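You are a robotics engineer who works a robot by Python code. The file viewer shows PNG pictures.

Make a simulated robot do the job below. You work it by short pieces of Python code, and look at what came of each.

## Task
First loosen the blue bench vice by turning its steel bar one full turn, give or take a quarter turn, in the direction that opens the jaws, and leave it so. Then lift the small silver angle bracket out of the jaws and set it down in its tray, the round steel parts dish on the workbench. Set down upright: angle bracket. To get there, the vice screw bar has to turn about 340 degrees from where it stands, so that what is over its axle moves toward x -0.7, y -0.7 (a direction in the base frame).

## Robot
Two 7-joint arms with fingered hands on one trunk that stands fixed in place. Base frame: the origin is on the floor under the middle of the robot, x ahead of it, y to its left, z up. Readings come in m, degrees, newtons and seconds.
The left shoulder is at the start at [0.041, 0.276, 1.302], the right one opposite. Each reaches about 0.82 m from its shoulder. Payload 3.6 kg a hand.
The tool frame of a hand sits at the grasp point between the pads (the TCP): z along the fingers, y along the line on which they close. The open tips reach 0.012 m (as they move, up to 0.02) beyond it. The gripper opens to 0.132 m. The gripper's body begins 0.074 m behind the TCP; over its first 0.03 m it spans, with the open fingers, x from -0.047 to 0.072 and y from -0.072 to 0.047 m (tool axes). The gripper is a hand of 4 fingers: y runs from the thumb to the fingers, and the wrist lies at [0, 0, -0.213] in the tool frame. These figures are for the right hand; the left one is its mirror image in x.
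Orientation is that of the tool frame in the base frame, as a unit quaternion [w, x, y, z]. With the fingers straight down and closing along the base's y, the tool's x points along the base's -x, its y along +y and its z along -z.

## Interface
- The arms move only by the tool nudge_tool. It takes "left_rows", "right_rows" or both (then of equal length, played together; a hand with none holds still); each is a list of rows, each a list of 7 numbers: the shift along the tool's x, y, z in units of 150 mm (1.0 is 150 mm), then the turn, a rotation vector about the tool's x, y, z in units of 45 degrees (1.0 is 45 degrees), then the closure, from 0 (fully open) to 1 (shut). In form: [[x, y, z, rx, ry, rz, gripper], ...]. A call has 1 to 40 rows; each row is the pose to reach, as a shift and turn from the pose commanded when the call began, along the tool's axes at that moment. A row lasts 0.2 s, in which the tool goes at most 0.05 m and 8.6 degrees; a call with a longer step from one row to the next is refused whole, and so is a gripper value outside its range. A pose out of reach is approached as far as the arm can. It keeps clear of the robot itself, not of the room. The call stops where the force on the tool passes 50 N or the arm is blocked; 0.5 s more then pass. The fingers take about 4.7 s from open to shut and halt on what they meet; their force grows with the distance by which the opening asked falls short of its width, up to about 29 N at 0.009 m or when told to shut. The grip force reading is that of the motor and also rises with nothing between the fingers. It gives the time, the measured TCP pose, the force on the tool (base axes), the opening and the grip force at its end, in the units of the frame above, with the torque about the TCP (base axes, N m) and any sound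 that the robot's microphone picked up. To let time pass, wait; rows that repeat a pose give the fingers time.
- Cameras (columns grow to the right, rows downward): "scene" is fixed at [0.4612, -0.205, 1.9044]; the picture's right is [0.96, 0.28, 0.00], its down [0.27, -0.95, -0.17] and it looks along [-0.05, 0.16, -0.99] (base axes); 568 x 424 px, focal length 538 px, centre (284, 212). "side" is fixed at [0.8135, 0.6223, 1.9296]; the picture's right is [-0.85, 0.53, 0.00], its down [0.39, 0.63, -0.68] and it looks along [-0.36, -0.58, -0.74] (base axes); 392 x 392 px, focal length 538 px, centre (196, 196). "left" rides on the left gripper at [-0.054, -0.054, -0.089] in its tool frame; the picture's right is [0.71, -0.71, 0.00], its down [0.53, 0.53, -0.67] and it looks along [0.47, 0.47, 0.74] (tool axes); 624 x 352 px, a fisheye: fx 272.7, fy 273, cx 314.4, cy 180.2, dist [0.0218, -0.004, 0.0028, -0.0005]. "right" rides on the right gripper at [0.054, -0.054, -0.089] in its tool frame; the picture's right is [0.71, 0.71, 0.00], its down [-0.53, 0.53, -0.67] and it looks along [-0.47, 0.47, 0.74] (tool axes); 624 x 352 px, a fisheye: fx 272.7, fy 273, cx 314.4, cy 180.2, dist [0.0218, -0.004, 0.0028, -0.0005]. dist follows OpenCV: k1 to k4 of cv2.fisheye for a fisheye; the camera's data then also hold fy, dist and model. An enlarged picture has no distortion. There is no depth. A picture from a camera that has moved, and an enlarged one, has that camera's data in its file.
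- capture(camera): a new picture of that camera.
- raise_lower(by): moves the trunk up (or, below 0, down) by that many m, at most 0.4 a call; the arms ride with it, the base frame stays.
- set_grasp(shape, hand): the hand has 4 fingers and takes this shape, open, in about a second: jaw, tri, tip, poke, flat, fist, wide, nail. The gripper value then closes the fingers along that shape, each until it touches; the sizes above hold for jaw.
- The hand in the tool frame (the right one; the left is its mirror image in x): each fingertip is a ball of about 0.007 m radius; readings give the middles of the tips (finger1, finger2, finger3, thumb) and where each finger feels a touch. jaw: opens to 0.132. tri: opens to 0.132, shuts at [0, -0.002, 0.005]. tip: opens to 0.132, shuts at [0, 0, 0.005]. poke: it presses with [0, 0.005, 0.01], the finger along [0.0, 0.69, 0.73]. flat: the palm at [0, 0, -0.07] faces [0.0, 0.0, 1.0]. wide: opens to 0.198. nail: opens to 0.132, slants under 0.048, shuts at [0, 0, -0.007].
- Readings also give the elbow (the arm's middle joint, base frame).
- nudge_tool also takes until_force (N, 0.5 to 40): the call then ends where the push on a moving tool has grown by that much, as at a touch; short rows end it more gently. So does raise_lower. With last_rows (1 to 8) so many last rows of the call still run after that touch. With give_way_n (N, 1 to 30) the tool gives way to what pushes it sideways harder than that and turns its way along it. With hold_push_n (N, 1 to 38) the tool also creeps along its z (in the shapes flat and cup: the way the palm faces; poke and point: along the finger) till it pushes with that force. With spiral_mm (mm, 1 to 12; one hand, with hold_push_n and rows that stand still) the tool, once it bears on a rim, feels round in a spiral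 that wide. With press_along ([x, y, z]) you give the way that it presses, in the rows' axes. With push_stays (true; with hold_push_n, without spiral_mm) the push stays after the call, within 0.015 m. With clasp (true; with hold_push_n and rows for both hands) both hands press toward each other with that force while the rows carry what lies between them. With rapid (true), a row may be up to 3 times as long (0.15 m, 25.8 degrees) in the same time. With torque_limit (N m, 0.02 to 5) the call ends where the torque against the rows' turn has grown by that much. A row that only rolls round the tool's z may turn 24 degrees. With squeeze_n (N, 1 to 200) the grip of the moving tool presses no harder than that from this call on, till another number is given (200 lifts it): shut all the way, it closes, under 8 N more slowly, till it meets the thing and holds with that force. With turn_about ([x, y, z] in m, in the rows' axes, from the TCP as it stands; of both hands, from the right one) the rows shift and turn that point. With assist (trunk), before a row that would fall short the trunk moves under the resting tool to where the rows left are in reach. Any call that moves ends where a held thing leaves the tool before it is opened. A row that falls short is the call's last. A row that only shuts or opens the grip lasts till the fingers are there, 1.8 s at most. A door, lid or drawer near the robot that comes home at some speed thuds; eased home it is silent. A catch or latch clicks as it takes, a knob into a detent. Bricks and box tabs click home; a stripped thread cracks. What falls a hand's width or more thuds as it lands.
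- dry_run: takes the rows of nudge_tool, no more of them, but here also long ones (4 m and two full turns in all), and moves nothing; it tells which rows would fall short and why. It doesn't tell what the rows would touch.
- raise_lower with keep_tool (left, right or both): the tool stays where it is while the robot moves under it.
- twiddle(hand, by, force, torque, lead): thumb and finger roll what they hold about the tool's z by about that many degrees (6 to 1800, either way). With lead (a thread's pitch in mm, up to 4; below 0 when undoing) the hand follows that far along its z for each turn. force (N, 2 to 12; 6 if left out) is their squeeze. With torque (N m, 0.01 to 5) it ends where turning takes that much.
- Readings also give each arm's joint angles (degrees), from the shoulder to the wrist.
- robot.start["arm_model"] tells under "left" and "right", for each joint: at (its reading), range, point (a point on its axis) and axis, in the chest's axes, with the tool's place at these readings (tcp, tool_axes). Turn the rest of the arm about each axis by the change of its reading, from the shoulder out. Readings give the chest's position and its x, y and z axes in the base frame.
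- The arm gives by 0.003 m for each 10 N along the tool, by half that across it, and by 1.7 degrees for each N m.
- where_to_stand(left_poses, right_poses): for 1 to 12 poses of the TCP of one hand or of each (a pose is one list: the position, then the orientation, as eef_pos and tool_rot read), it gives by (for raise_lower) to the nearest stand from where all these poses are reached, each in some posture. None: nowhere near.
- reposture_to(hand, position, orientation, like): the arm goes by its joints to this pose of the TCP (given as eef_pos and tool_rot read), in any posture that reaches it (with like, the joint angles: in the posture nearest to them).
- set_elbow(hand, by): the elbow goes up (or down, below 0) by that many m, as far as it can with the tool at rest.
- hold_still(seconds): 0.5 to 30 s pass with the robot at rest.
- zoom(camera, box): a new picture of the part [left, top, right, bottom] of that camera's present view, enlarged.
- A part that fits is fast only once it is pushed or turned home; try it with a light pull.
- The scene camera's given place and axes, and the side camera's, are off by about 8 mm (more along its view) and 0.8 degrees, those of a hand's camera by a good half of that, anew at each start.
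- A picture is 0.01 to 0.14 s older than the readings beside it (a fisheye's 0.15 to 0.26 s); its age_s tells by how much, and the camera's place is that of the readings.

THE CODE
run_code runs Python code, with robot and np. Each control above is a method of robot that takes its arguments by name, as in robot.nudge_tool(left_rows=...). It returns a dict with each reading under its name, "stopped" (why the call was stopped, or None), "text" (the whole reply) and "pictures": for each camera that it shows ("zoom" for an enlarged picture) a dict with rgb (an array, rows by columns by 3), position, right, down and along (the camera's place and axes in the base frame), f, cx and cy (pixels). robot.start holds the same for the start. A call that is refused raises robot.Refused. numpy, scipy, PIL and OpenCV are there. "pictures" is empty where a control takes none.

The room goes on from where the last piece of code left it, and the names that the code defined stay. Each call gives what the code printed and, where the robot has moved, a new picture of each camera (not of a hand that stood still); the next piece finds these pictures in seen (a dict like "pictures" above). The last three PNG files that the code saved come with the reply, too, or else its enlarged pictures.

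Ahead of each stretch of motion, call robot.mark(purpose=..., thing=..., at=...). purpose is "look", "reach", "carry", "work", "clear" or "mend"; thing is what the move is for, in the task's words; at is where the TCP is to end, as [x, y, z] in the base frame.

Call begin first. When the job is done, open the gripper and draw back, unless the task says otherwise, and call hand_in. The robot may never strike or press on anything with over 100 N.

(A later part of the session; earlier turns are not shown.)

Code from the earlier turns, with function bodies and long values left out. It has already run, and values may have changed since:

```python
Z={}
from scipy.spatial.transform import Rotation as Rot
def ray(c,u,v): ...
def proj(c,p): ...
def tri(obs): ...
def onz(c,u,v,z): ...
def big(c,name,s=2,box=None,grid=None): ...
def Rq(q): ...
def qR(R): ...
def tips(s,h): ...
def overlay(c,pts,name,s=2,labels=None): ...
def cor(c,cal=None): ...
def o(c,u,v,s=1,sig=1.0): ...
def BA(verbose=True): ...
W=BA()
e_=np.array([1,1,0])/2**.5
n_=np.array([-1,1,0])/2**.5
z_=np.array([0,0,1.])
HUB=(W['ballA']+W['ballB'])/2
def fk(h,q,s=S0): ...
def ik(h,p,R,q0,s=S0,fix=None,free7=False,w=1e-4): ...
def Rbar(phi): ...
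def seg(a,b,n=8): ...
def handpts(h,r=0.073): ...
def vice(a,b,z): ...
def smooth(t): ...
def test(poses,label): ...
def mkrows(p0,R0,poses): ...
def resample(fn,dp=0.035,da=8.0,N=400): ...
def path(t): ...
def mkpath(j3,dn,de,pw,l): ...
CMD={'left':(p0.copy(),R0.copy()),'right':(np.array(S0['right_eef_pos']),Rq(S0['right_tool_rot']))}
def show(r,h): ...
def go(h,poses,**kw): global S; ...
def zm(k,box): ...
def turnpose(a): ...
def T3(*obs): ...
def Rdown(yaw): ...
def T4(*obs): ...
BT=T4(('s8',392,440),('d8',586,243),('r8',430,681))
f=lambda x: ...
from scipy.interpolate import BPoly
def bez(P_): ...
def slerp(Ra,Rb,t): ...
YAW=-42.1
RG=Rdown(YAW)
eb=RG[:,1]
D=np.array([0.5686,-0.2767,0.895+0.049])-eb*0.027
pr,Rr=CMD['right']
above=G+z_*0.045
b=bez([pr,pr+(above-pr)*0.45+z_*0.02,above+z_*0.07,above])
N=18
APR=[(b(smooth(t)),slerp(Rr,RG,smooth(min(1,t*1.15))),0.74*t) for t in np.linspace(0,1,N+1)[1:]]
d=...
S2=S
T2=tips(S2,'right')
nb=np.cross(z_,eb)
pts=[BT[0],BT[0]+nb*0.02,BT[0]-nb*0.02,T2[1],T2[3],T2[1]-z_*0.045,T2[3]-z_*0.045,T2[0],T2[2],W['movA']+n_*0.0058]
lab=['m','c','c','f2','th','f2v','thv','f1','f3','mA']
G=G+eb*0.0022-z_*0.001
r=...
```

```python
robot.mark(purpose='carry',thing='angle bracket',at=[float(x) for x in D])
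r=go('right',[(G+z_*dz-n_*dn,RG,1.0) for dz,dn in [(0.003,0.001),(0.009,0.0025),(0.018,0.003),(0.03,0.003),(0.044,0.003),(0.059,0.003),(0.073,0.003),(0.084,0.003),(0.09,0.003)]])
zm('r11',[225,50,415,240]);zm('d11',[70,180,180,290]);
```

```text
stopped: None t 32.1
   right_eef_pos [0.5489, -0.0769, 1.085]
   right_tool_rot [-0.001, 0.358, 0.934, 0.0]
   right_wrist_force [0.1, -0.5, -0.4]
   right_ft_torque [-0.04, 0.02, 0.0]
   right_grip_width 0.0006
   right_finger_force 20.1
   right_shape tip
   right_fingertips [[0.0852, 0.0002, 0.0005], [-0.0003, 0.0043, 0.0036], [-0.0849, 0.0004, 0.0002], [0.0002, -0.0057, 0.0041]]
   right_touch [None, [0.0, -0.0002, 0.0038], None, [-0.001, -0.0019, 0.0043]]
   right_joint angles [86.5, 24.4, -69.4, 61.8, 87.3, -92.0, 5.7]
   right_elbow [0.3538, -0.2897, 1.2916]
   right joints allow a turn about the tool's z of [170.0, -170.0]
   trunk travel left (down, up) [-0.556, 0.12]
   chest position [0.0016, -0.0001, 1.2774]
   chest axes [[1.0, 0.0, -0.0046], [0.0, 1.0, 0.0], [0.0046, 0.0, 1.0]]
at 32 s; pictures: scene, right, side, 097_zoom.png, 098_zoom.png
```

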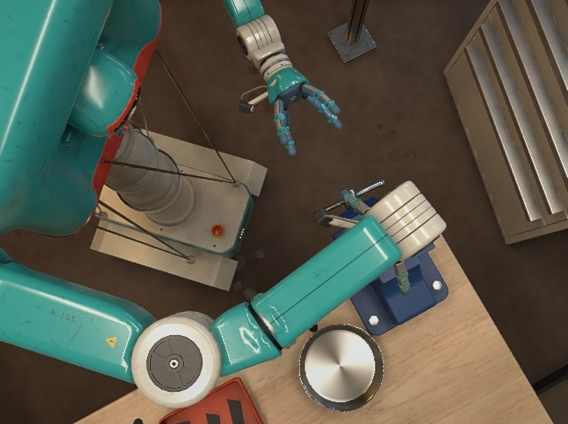

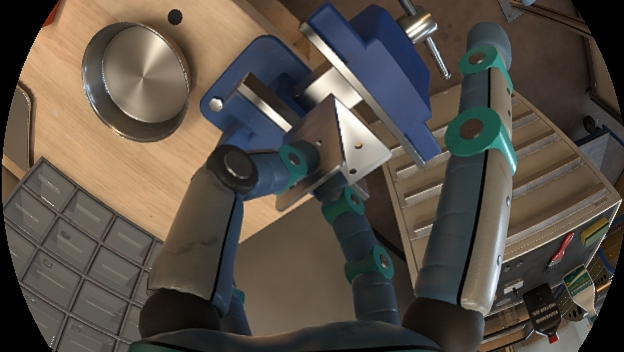

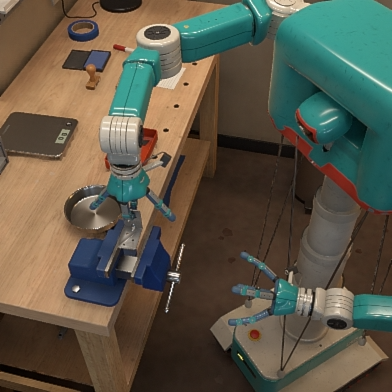

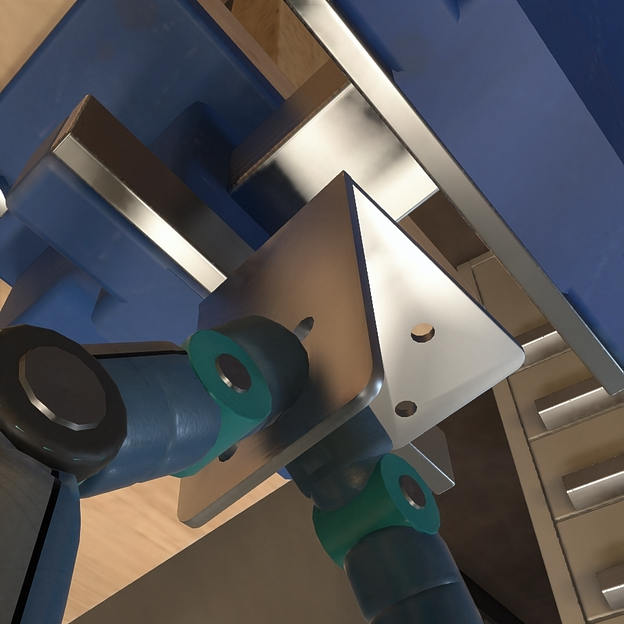

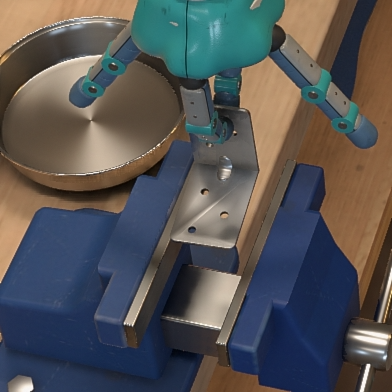

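```python
h1=T3(('r11',405,408),('d11',192,230));h2=T3(('r11',423,333),('d11',224,215));print(h1,h2)
ps=CMD['right'][0];pe=D+z_*0.014
b=bez([ps,ps+(pe-ps)*[.7,.7,0]+z_*0.01,pe*[1,1,0]+z_*1.09,pe])
N=17
CP=[(b(smooth(t)),RG,1.0) for t in np.linspace(0,1,N+1)[1:]]
print(np.array([c[0] for c in CP]))
if min(h1[0][2],h2[0][2])>1.03:
    r=go('right',CP)
    zm('r12',[205,20,435,250]);zm('d12',[45,155,145,255])
```

```text
(array([ 0.5863, -0.0479,  1.0351]), [0.0013, 0.0013]) (array([ 0.5656, -0.0474,  1.0361]), [0.0013, 0.0013])
[[ 0.5498 -0.0807  1.083 ]
 [ 0.5498 -0.0934  1.0838]
 [ 0.5499 -0.1125  1.0848]
 [ 0.55   -0.1358  1.0858]
 [ 0.55   -0.1614  1.0862]
 [ 0.5501 -0.1874  1.0854]
 [ 0.5502 -0.2121  1.0827]
 [ 0.5503 -0.2344  1.0774]
 [ 0.5504 -0.2534  1.069 ]
 [ 0.5504 -0.2686  1.0572]
 [ 0.5504 -0.28    1.0422]
 [ 0.5505 -0.2879  1.0248]
 [ 0.5505 -0.2928  1.0062]
 [ 0.5505 -0.2954  0.9881]
 [ 0.5505 -0.2964  0.9726]
 [ 0.5505 -0.2967  0.9619]
 [ 0.5505 -0.2967  0.958 ]]
stopped: None t 35.7
   right_eef_pos [0.5509, -0.2976, 0.9598]
   right_tool_rot [-0.001, 0.358, 0.934, 0.0]
   right_wrist_force [0.5, -0.1, -0.4]
   right_ft_torque [-0.01, -0.02, -0.01]
   right_grip_width 0.0007
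   right_finger_force 20.1
   right_shape tip
   right_fingertips [[0.0852, 0.0002, 0.0005], [-0.0003, 0.0043, 0.0036], [-0.0849, 0.0004, 0.0002], [0.0002, -0.0057, 0.0041]]
   right_touch [None, [-0.0001, 0.0004, 0.0036], None, [-0.0001, -0.0016, 0.0041]]
   right_joint angles [66.7, 47.8, -70.6, 70.8, 82.7, -79.4, -12.4]
   right_elbow [0.3041, -0.4423, 1.2329]
   right joints allow a turn about the tool's z of [180.0, -160.0]
   trunk travel left (down, up) [-0.556, 0.12]
   chest position [0.0023, -0.0002, 1.2793]
   chest axes [[1.0, 0.0, -0.0045], [0.0, 1.0, 0.0001], [0.0045, -0.0001, 1.0]]
at 36 s; pictures: scene, right, side, 101_zoom.png, 102_zoom.png
```

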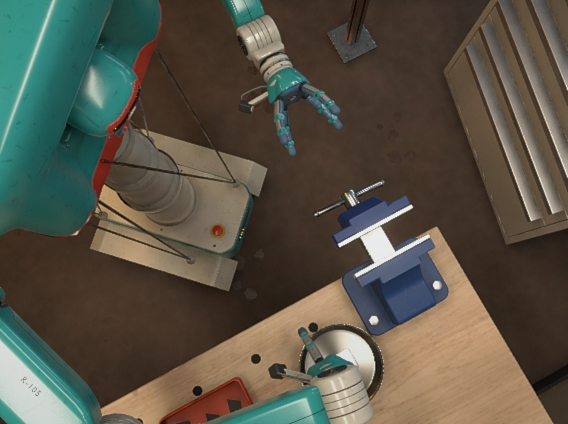

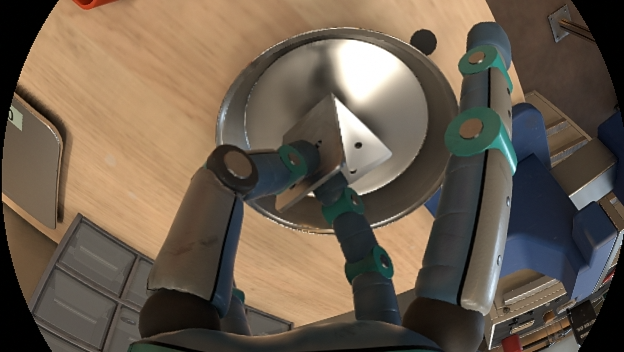

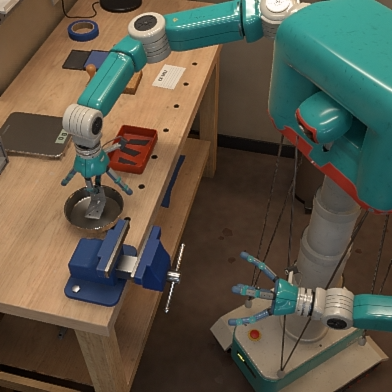

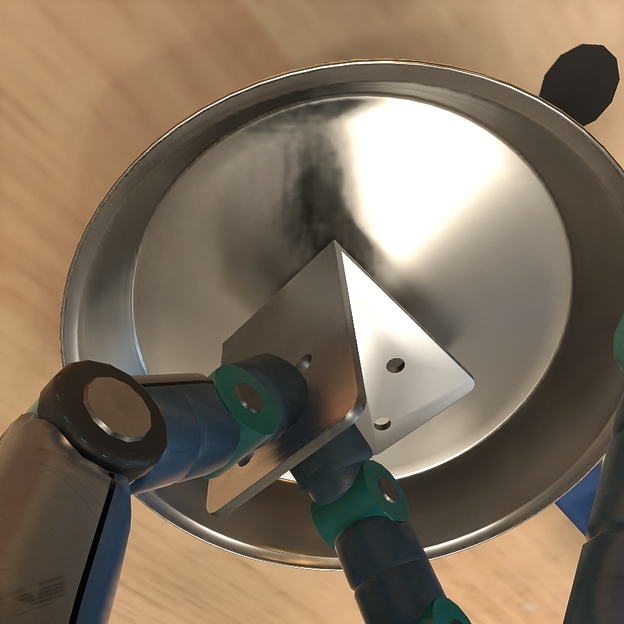

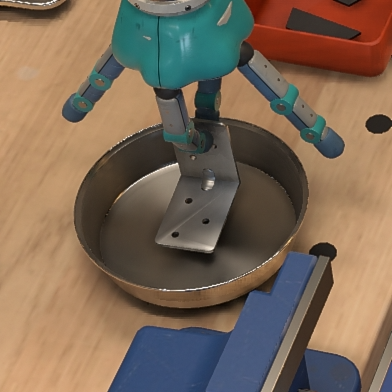

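```python
r=go('right',[(D+z_*dz,RG,1.0) for dz in [0.010,0.006,0.0035,0.002,0.0005,-0.001,-0.0025,-0.004,-0.0055,-0.007]],until_force=2.5)
print(r['text'][:300])
zm('r13',[205,20,435,250]);zm('d13',[45,155,145,255]);
```

```text
stopped: stopped in row 8 (right hand): the force on the tool changed by as much as was asked; the commanded pose now lies on the row's line, as far along as the tool got t 37.9
   right_eef_pos [0.549, -0.2973, 0.9454]
   right_tool_rot [-0.001, 0.358, 0.934, 0.001]
   right_wrist_force [-0.6, -1.0, 0.5]
   right_ft_torque [0.05, 0.01, -0.01]
   right_grip_width 0.0007
   right_finger_force 19.9
   right_shape tip
   right_fingertips [[0.0852, 0.0002, 0.0005], [-0.0003, 0.0043, 0.0036], [-0.0849, 0.0004, 0.0002], [0.0002, -0.0057, 0.0041]]
   right_touch [None, [0.0003, 0.0003, 0.0038], None, [0.0004, -0.0026, 0.0038]]
   right_joint angles [65.5, 46.7, -70.9, 69.3, 81.8, -78.0, -13.0]
   right_elbow [0.3028, -0.4344, 1.2251]
   right joints allow a turn about the tool's z of [190.0, -160.0]
   trunk travel left (down, up) [-0.556, 0.12]
   chest position [0.0019, 0.0, 1.2793]
   chest axes [[1.0, 0.0, -0.0042], [0.0, 1.0, -0.0001], [0.0042, 0.0001, 1.0]]
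   stopped in row 8 (right hand) the force on the tool changed by as much as was asked; the commanded pose now lies on the row's line, as far along as the tool got
clock: 37.9
left_eef_pos: [0.3995, 0.1157, 0.9302]
left_tool_rot: [0.705, 0.538, 0.459, 0.056]
left_wrist_force: [0.0, 1.1, 0.4]
left_ft_torque: [0.03, 0.05, -0.03]
left_grip_width: 0.1317
left_finger_force: 0.1
left_shape: jaw
left_fingertips: [[-0.0733, -0.0002, 0.0066], [-0.0001, 0.0729, 0.0051],
at 38 s; pictures: scene, right, side, 105_zoom.png, 106_zoom.png
```

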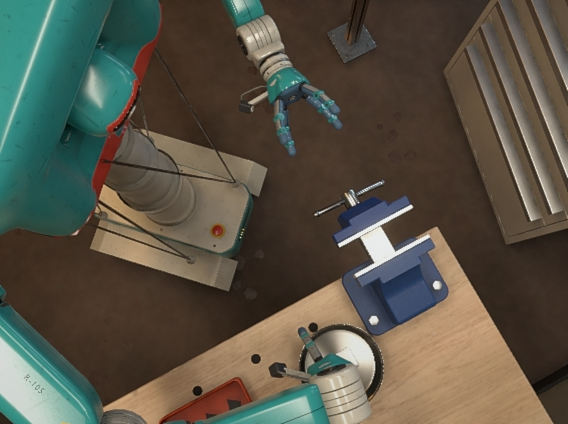

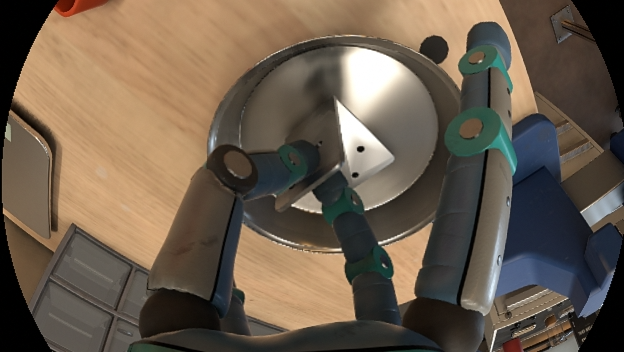

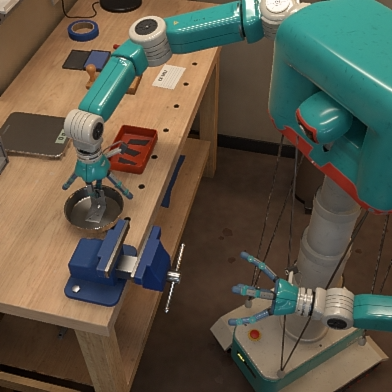

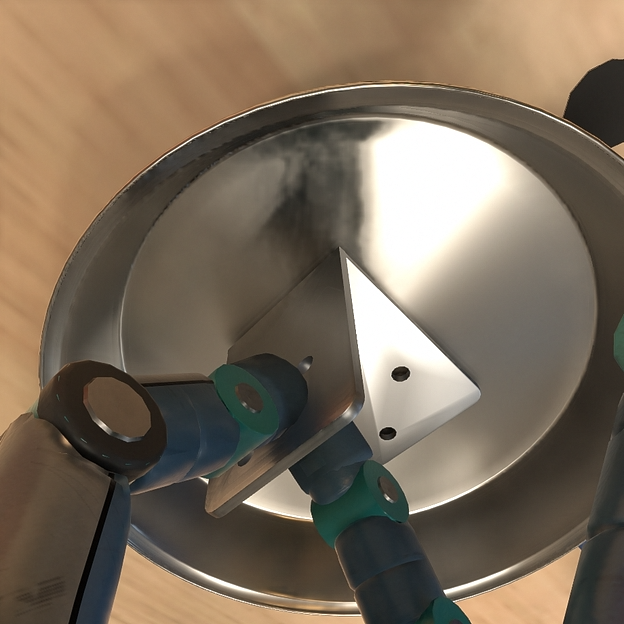

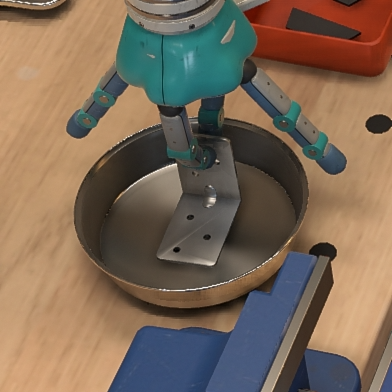

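```python
pc,Rc=CMD['right']
END=pc+np.array([-0.13,0.0,0.19])
robot.mark(purpose='clear',thing='angle bracket',at=[float(x) for x in END])
r=go('right',[(pc,Rc,0.78)])
if r['right_grip_width']>0.018:
    b=bez([pc,pc+z_*0.09,pc+z_*0.16+np.array([-0.02,0,0]),END]);N=14
    r=go('right',[(b(smooth(t)),Rc,0.78*(1-t)) for t in np.linspace(0,1,N+1)[1:]])
zm('s14',[280,165,470,424]);zm('d14',[50,165,210,325]);zm('d15',[55,170,135,250]);
big(Z['s14'],'a.png',2);big(Z['d14'],'b.png',2.5);big(Z['d15'],'c.png',2)
```

```text
stopped: None t 39.4
   right_eef_pos [0.5492, -0.2971, 0.945]
   right_tool_rot [-0.001, 0.358, 0.934, 0.001]
   right_wrist_force [-0.1, -0.1, 0.3]
   right_mean force [-0.47, 0.06, 0.45]
   right_ft_torque [0.01, 0.01, 0.0]
   right_grip_width 0.0275
   right_finger_force 0.0
   right_shape tip
   right_fingertips [[0.0954, -0.0007, -0.0084], [-0.0003, 0.0215, 0.0054], [-0.0958, 0.0008, -0.0078], [-0.0004, -0.0212, 0.006]]
   right_joint angles [65.5, 46.6, -70.9, 69.3, 81.8, -78.0, -13.0]
   right_elbow [0.3028, -0.4344, 1.2251]
   right joints allow a turn about the tool's z of [190.0, -160.0]
   trunk travel left (down, up) [-0.556, 0.12]
   chest position [0.0022, -0.0001, 1.2793]
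   chest axes [[1.0, 0.0, -0.0044], [0.0, 1.0, 0.0], [0.0044, 0.0, 1.0]]
stopped: None t 42.6
   right_eef_pos [0.4187, -0.296, 1.1359]
   right_tool_rot [0.0, 0.358, 0.934, 0.0]
   right_wrist_force [-0.8, 0.6, 0.9]
   right_ft_torque [0.0, 0.01, 0.01]
   right_grip_width 0.1321
   right_finger_force 0.0
   right_shape tip
   right_fingertips [[0.0959, -0.0001, -0.0088], [-0.0002, 0.0732, 0.0053], [-0.096, -0.0002, -0.0097], [0.0003, -0.0728, 0.0061]]
   right_joint angles [73.6, 72.0, -59.7, 112.6, 97.0, -94.6, 8.9]
   right_elbow [0.2348, -0.5221, 1.3256]
   right joints allow a turn about the tool's z of [160.0, -180.0]
   trunk travel left (down, up) [-0.556, 0.12]
   chest position [0.0021, -0.0001, 1.2789]
   chest axes [[1.0, 0.0, -0.0043], [0.0, 1.0, 0.0], [0.0043, 0.0, 1.0]]
at 43 s; pictures: scene, right, side, a.png, b.png, c.png
```

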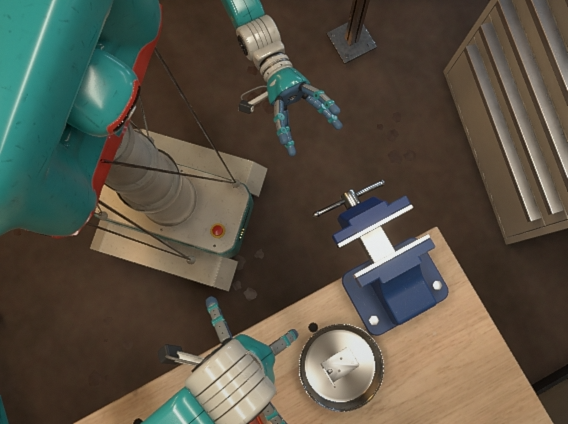

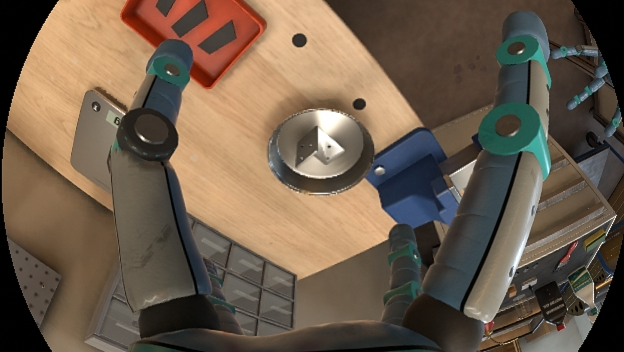

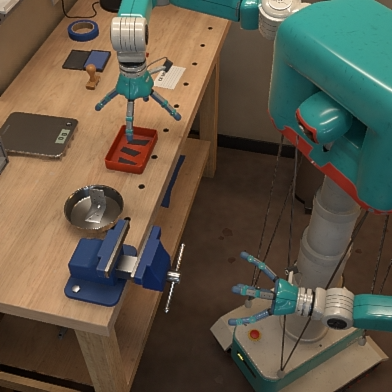

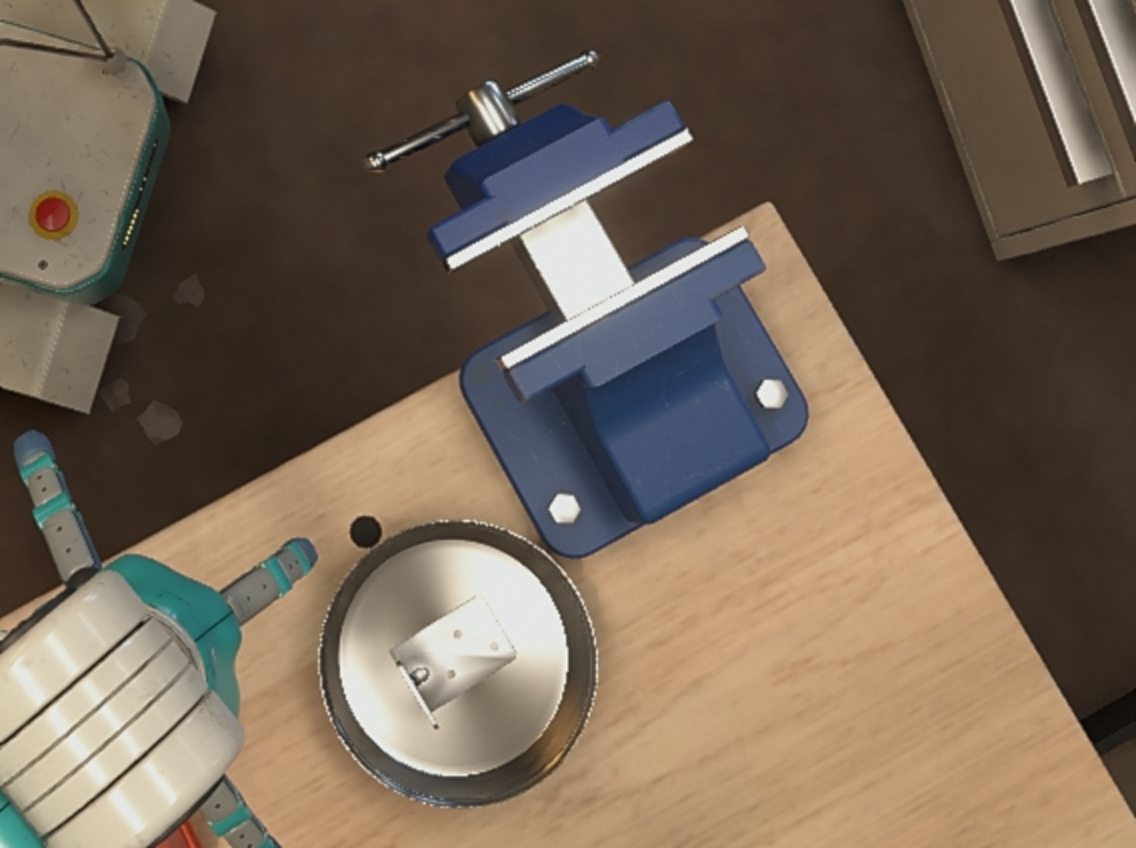

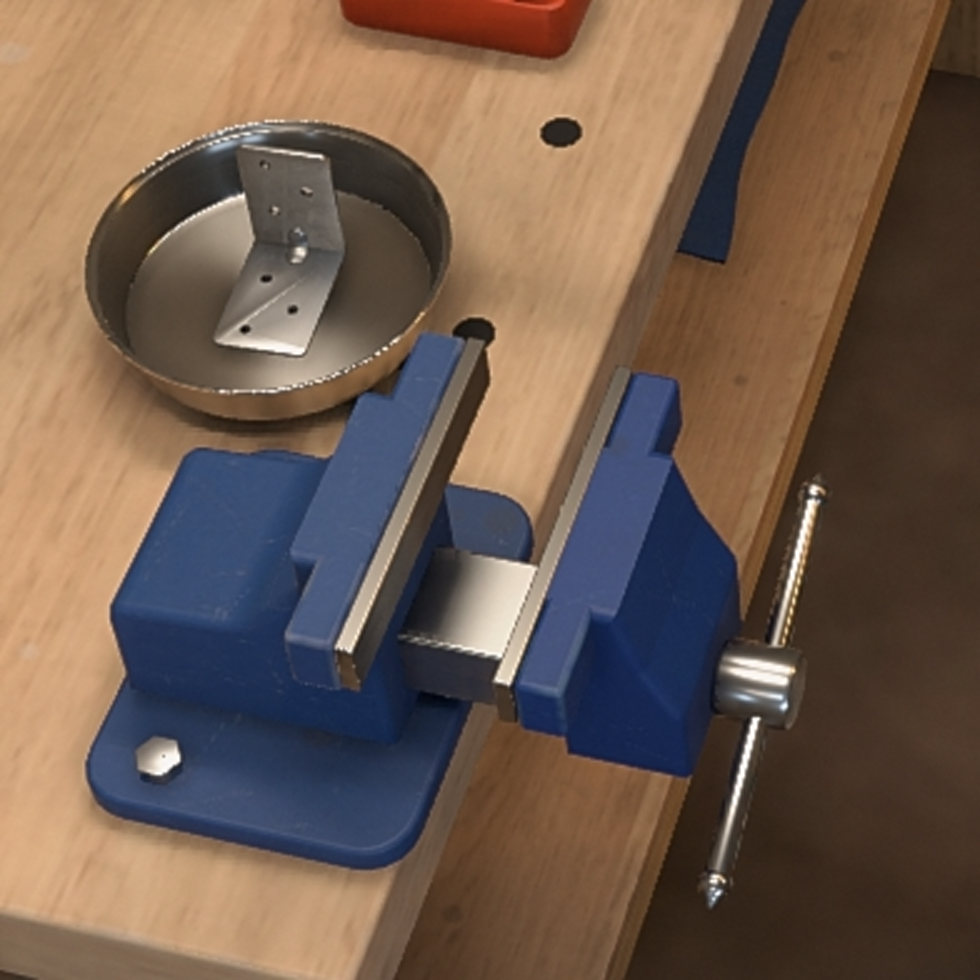

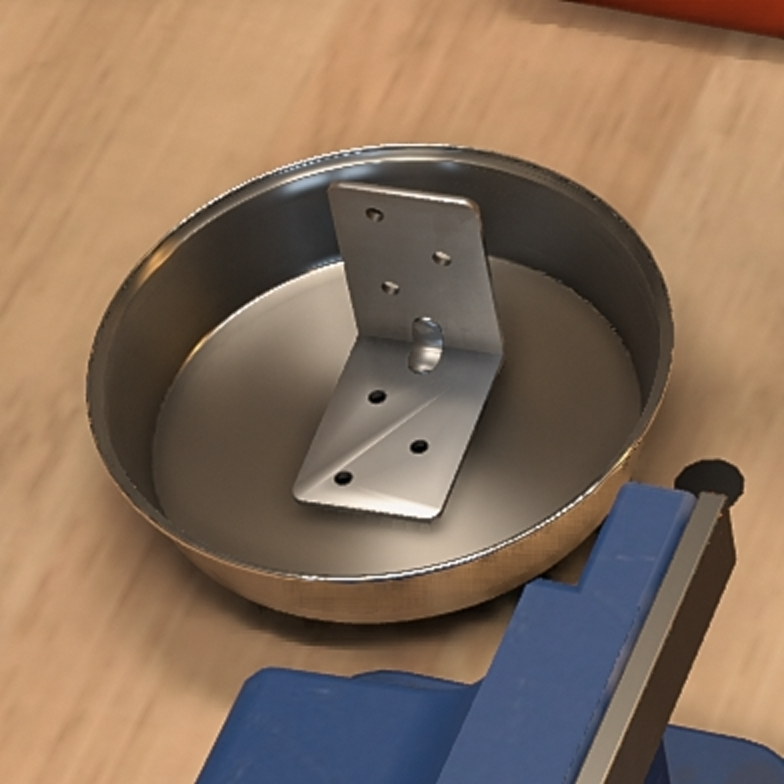

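```python
A3=T3(('s14',377/2,161/2),('d14',815/2.5,492/2.5));B3=T3(('s14',590/2,59/2),('d14',715/2.5,886/2.5))
dd=B3[0]-A3[0];print(A3,B3,'bar turned',360+np.degrees(np.arctan2(dd[2],dd@e_))+0.88,'opened',((A3[0]+B3[0])/2-HUB)@n_)
print(T3(('s14',451/2,674/2),('d15',377/2,397/2)),T3(('s14',458/2,634/2),('d15',419/2,446/2)),T3(('s14',494/2,646/2),('d15',344/2,478/2)))
```

```text
(array([ 0.4509, -0.0352,  0.9542]), [0.0001, 0.0001]) (array([0.5515, 0.0658, 0.9067]), [0.0, 0.0]) bar turned 342.42614820848024 opened 0.006019514892147416
(array([ 0.5697, -0.2863,  0.8988]), [0.0001, 0.0001]) (array([ 0.5674, -0.2647,  0.8994]), [0.0001, 0.0001]) (array([ 0.5881, -0.2652,  0.8989]), [0.0001, 0.0001])
at 43 s; pictures: none, as the robot has not moved
```

Request:
hand_in()

```text
Handed in.
```

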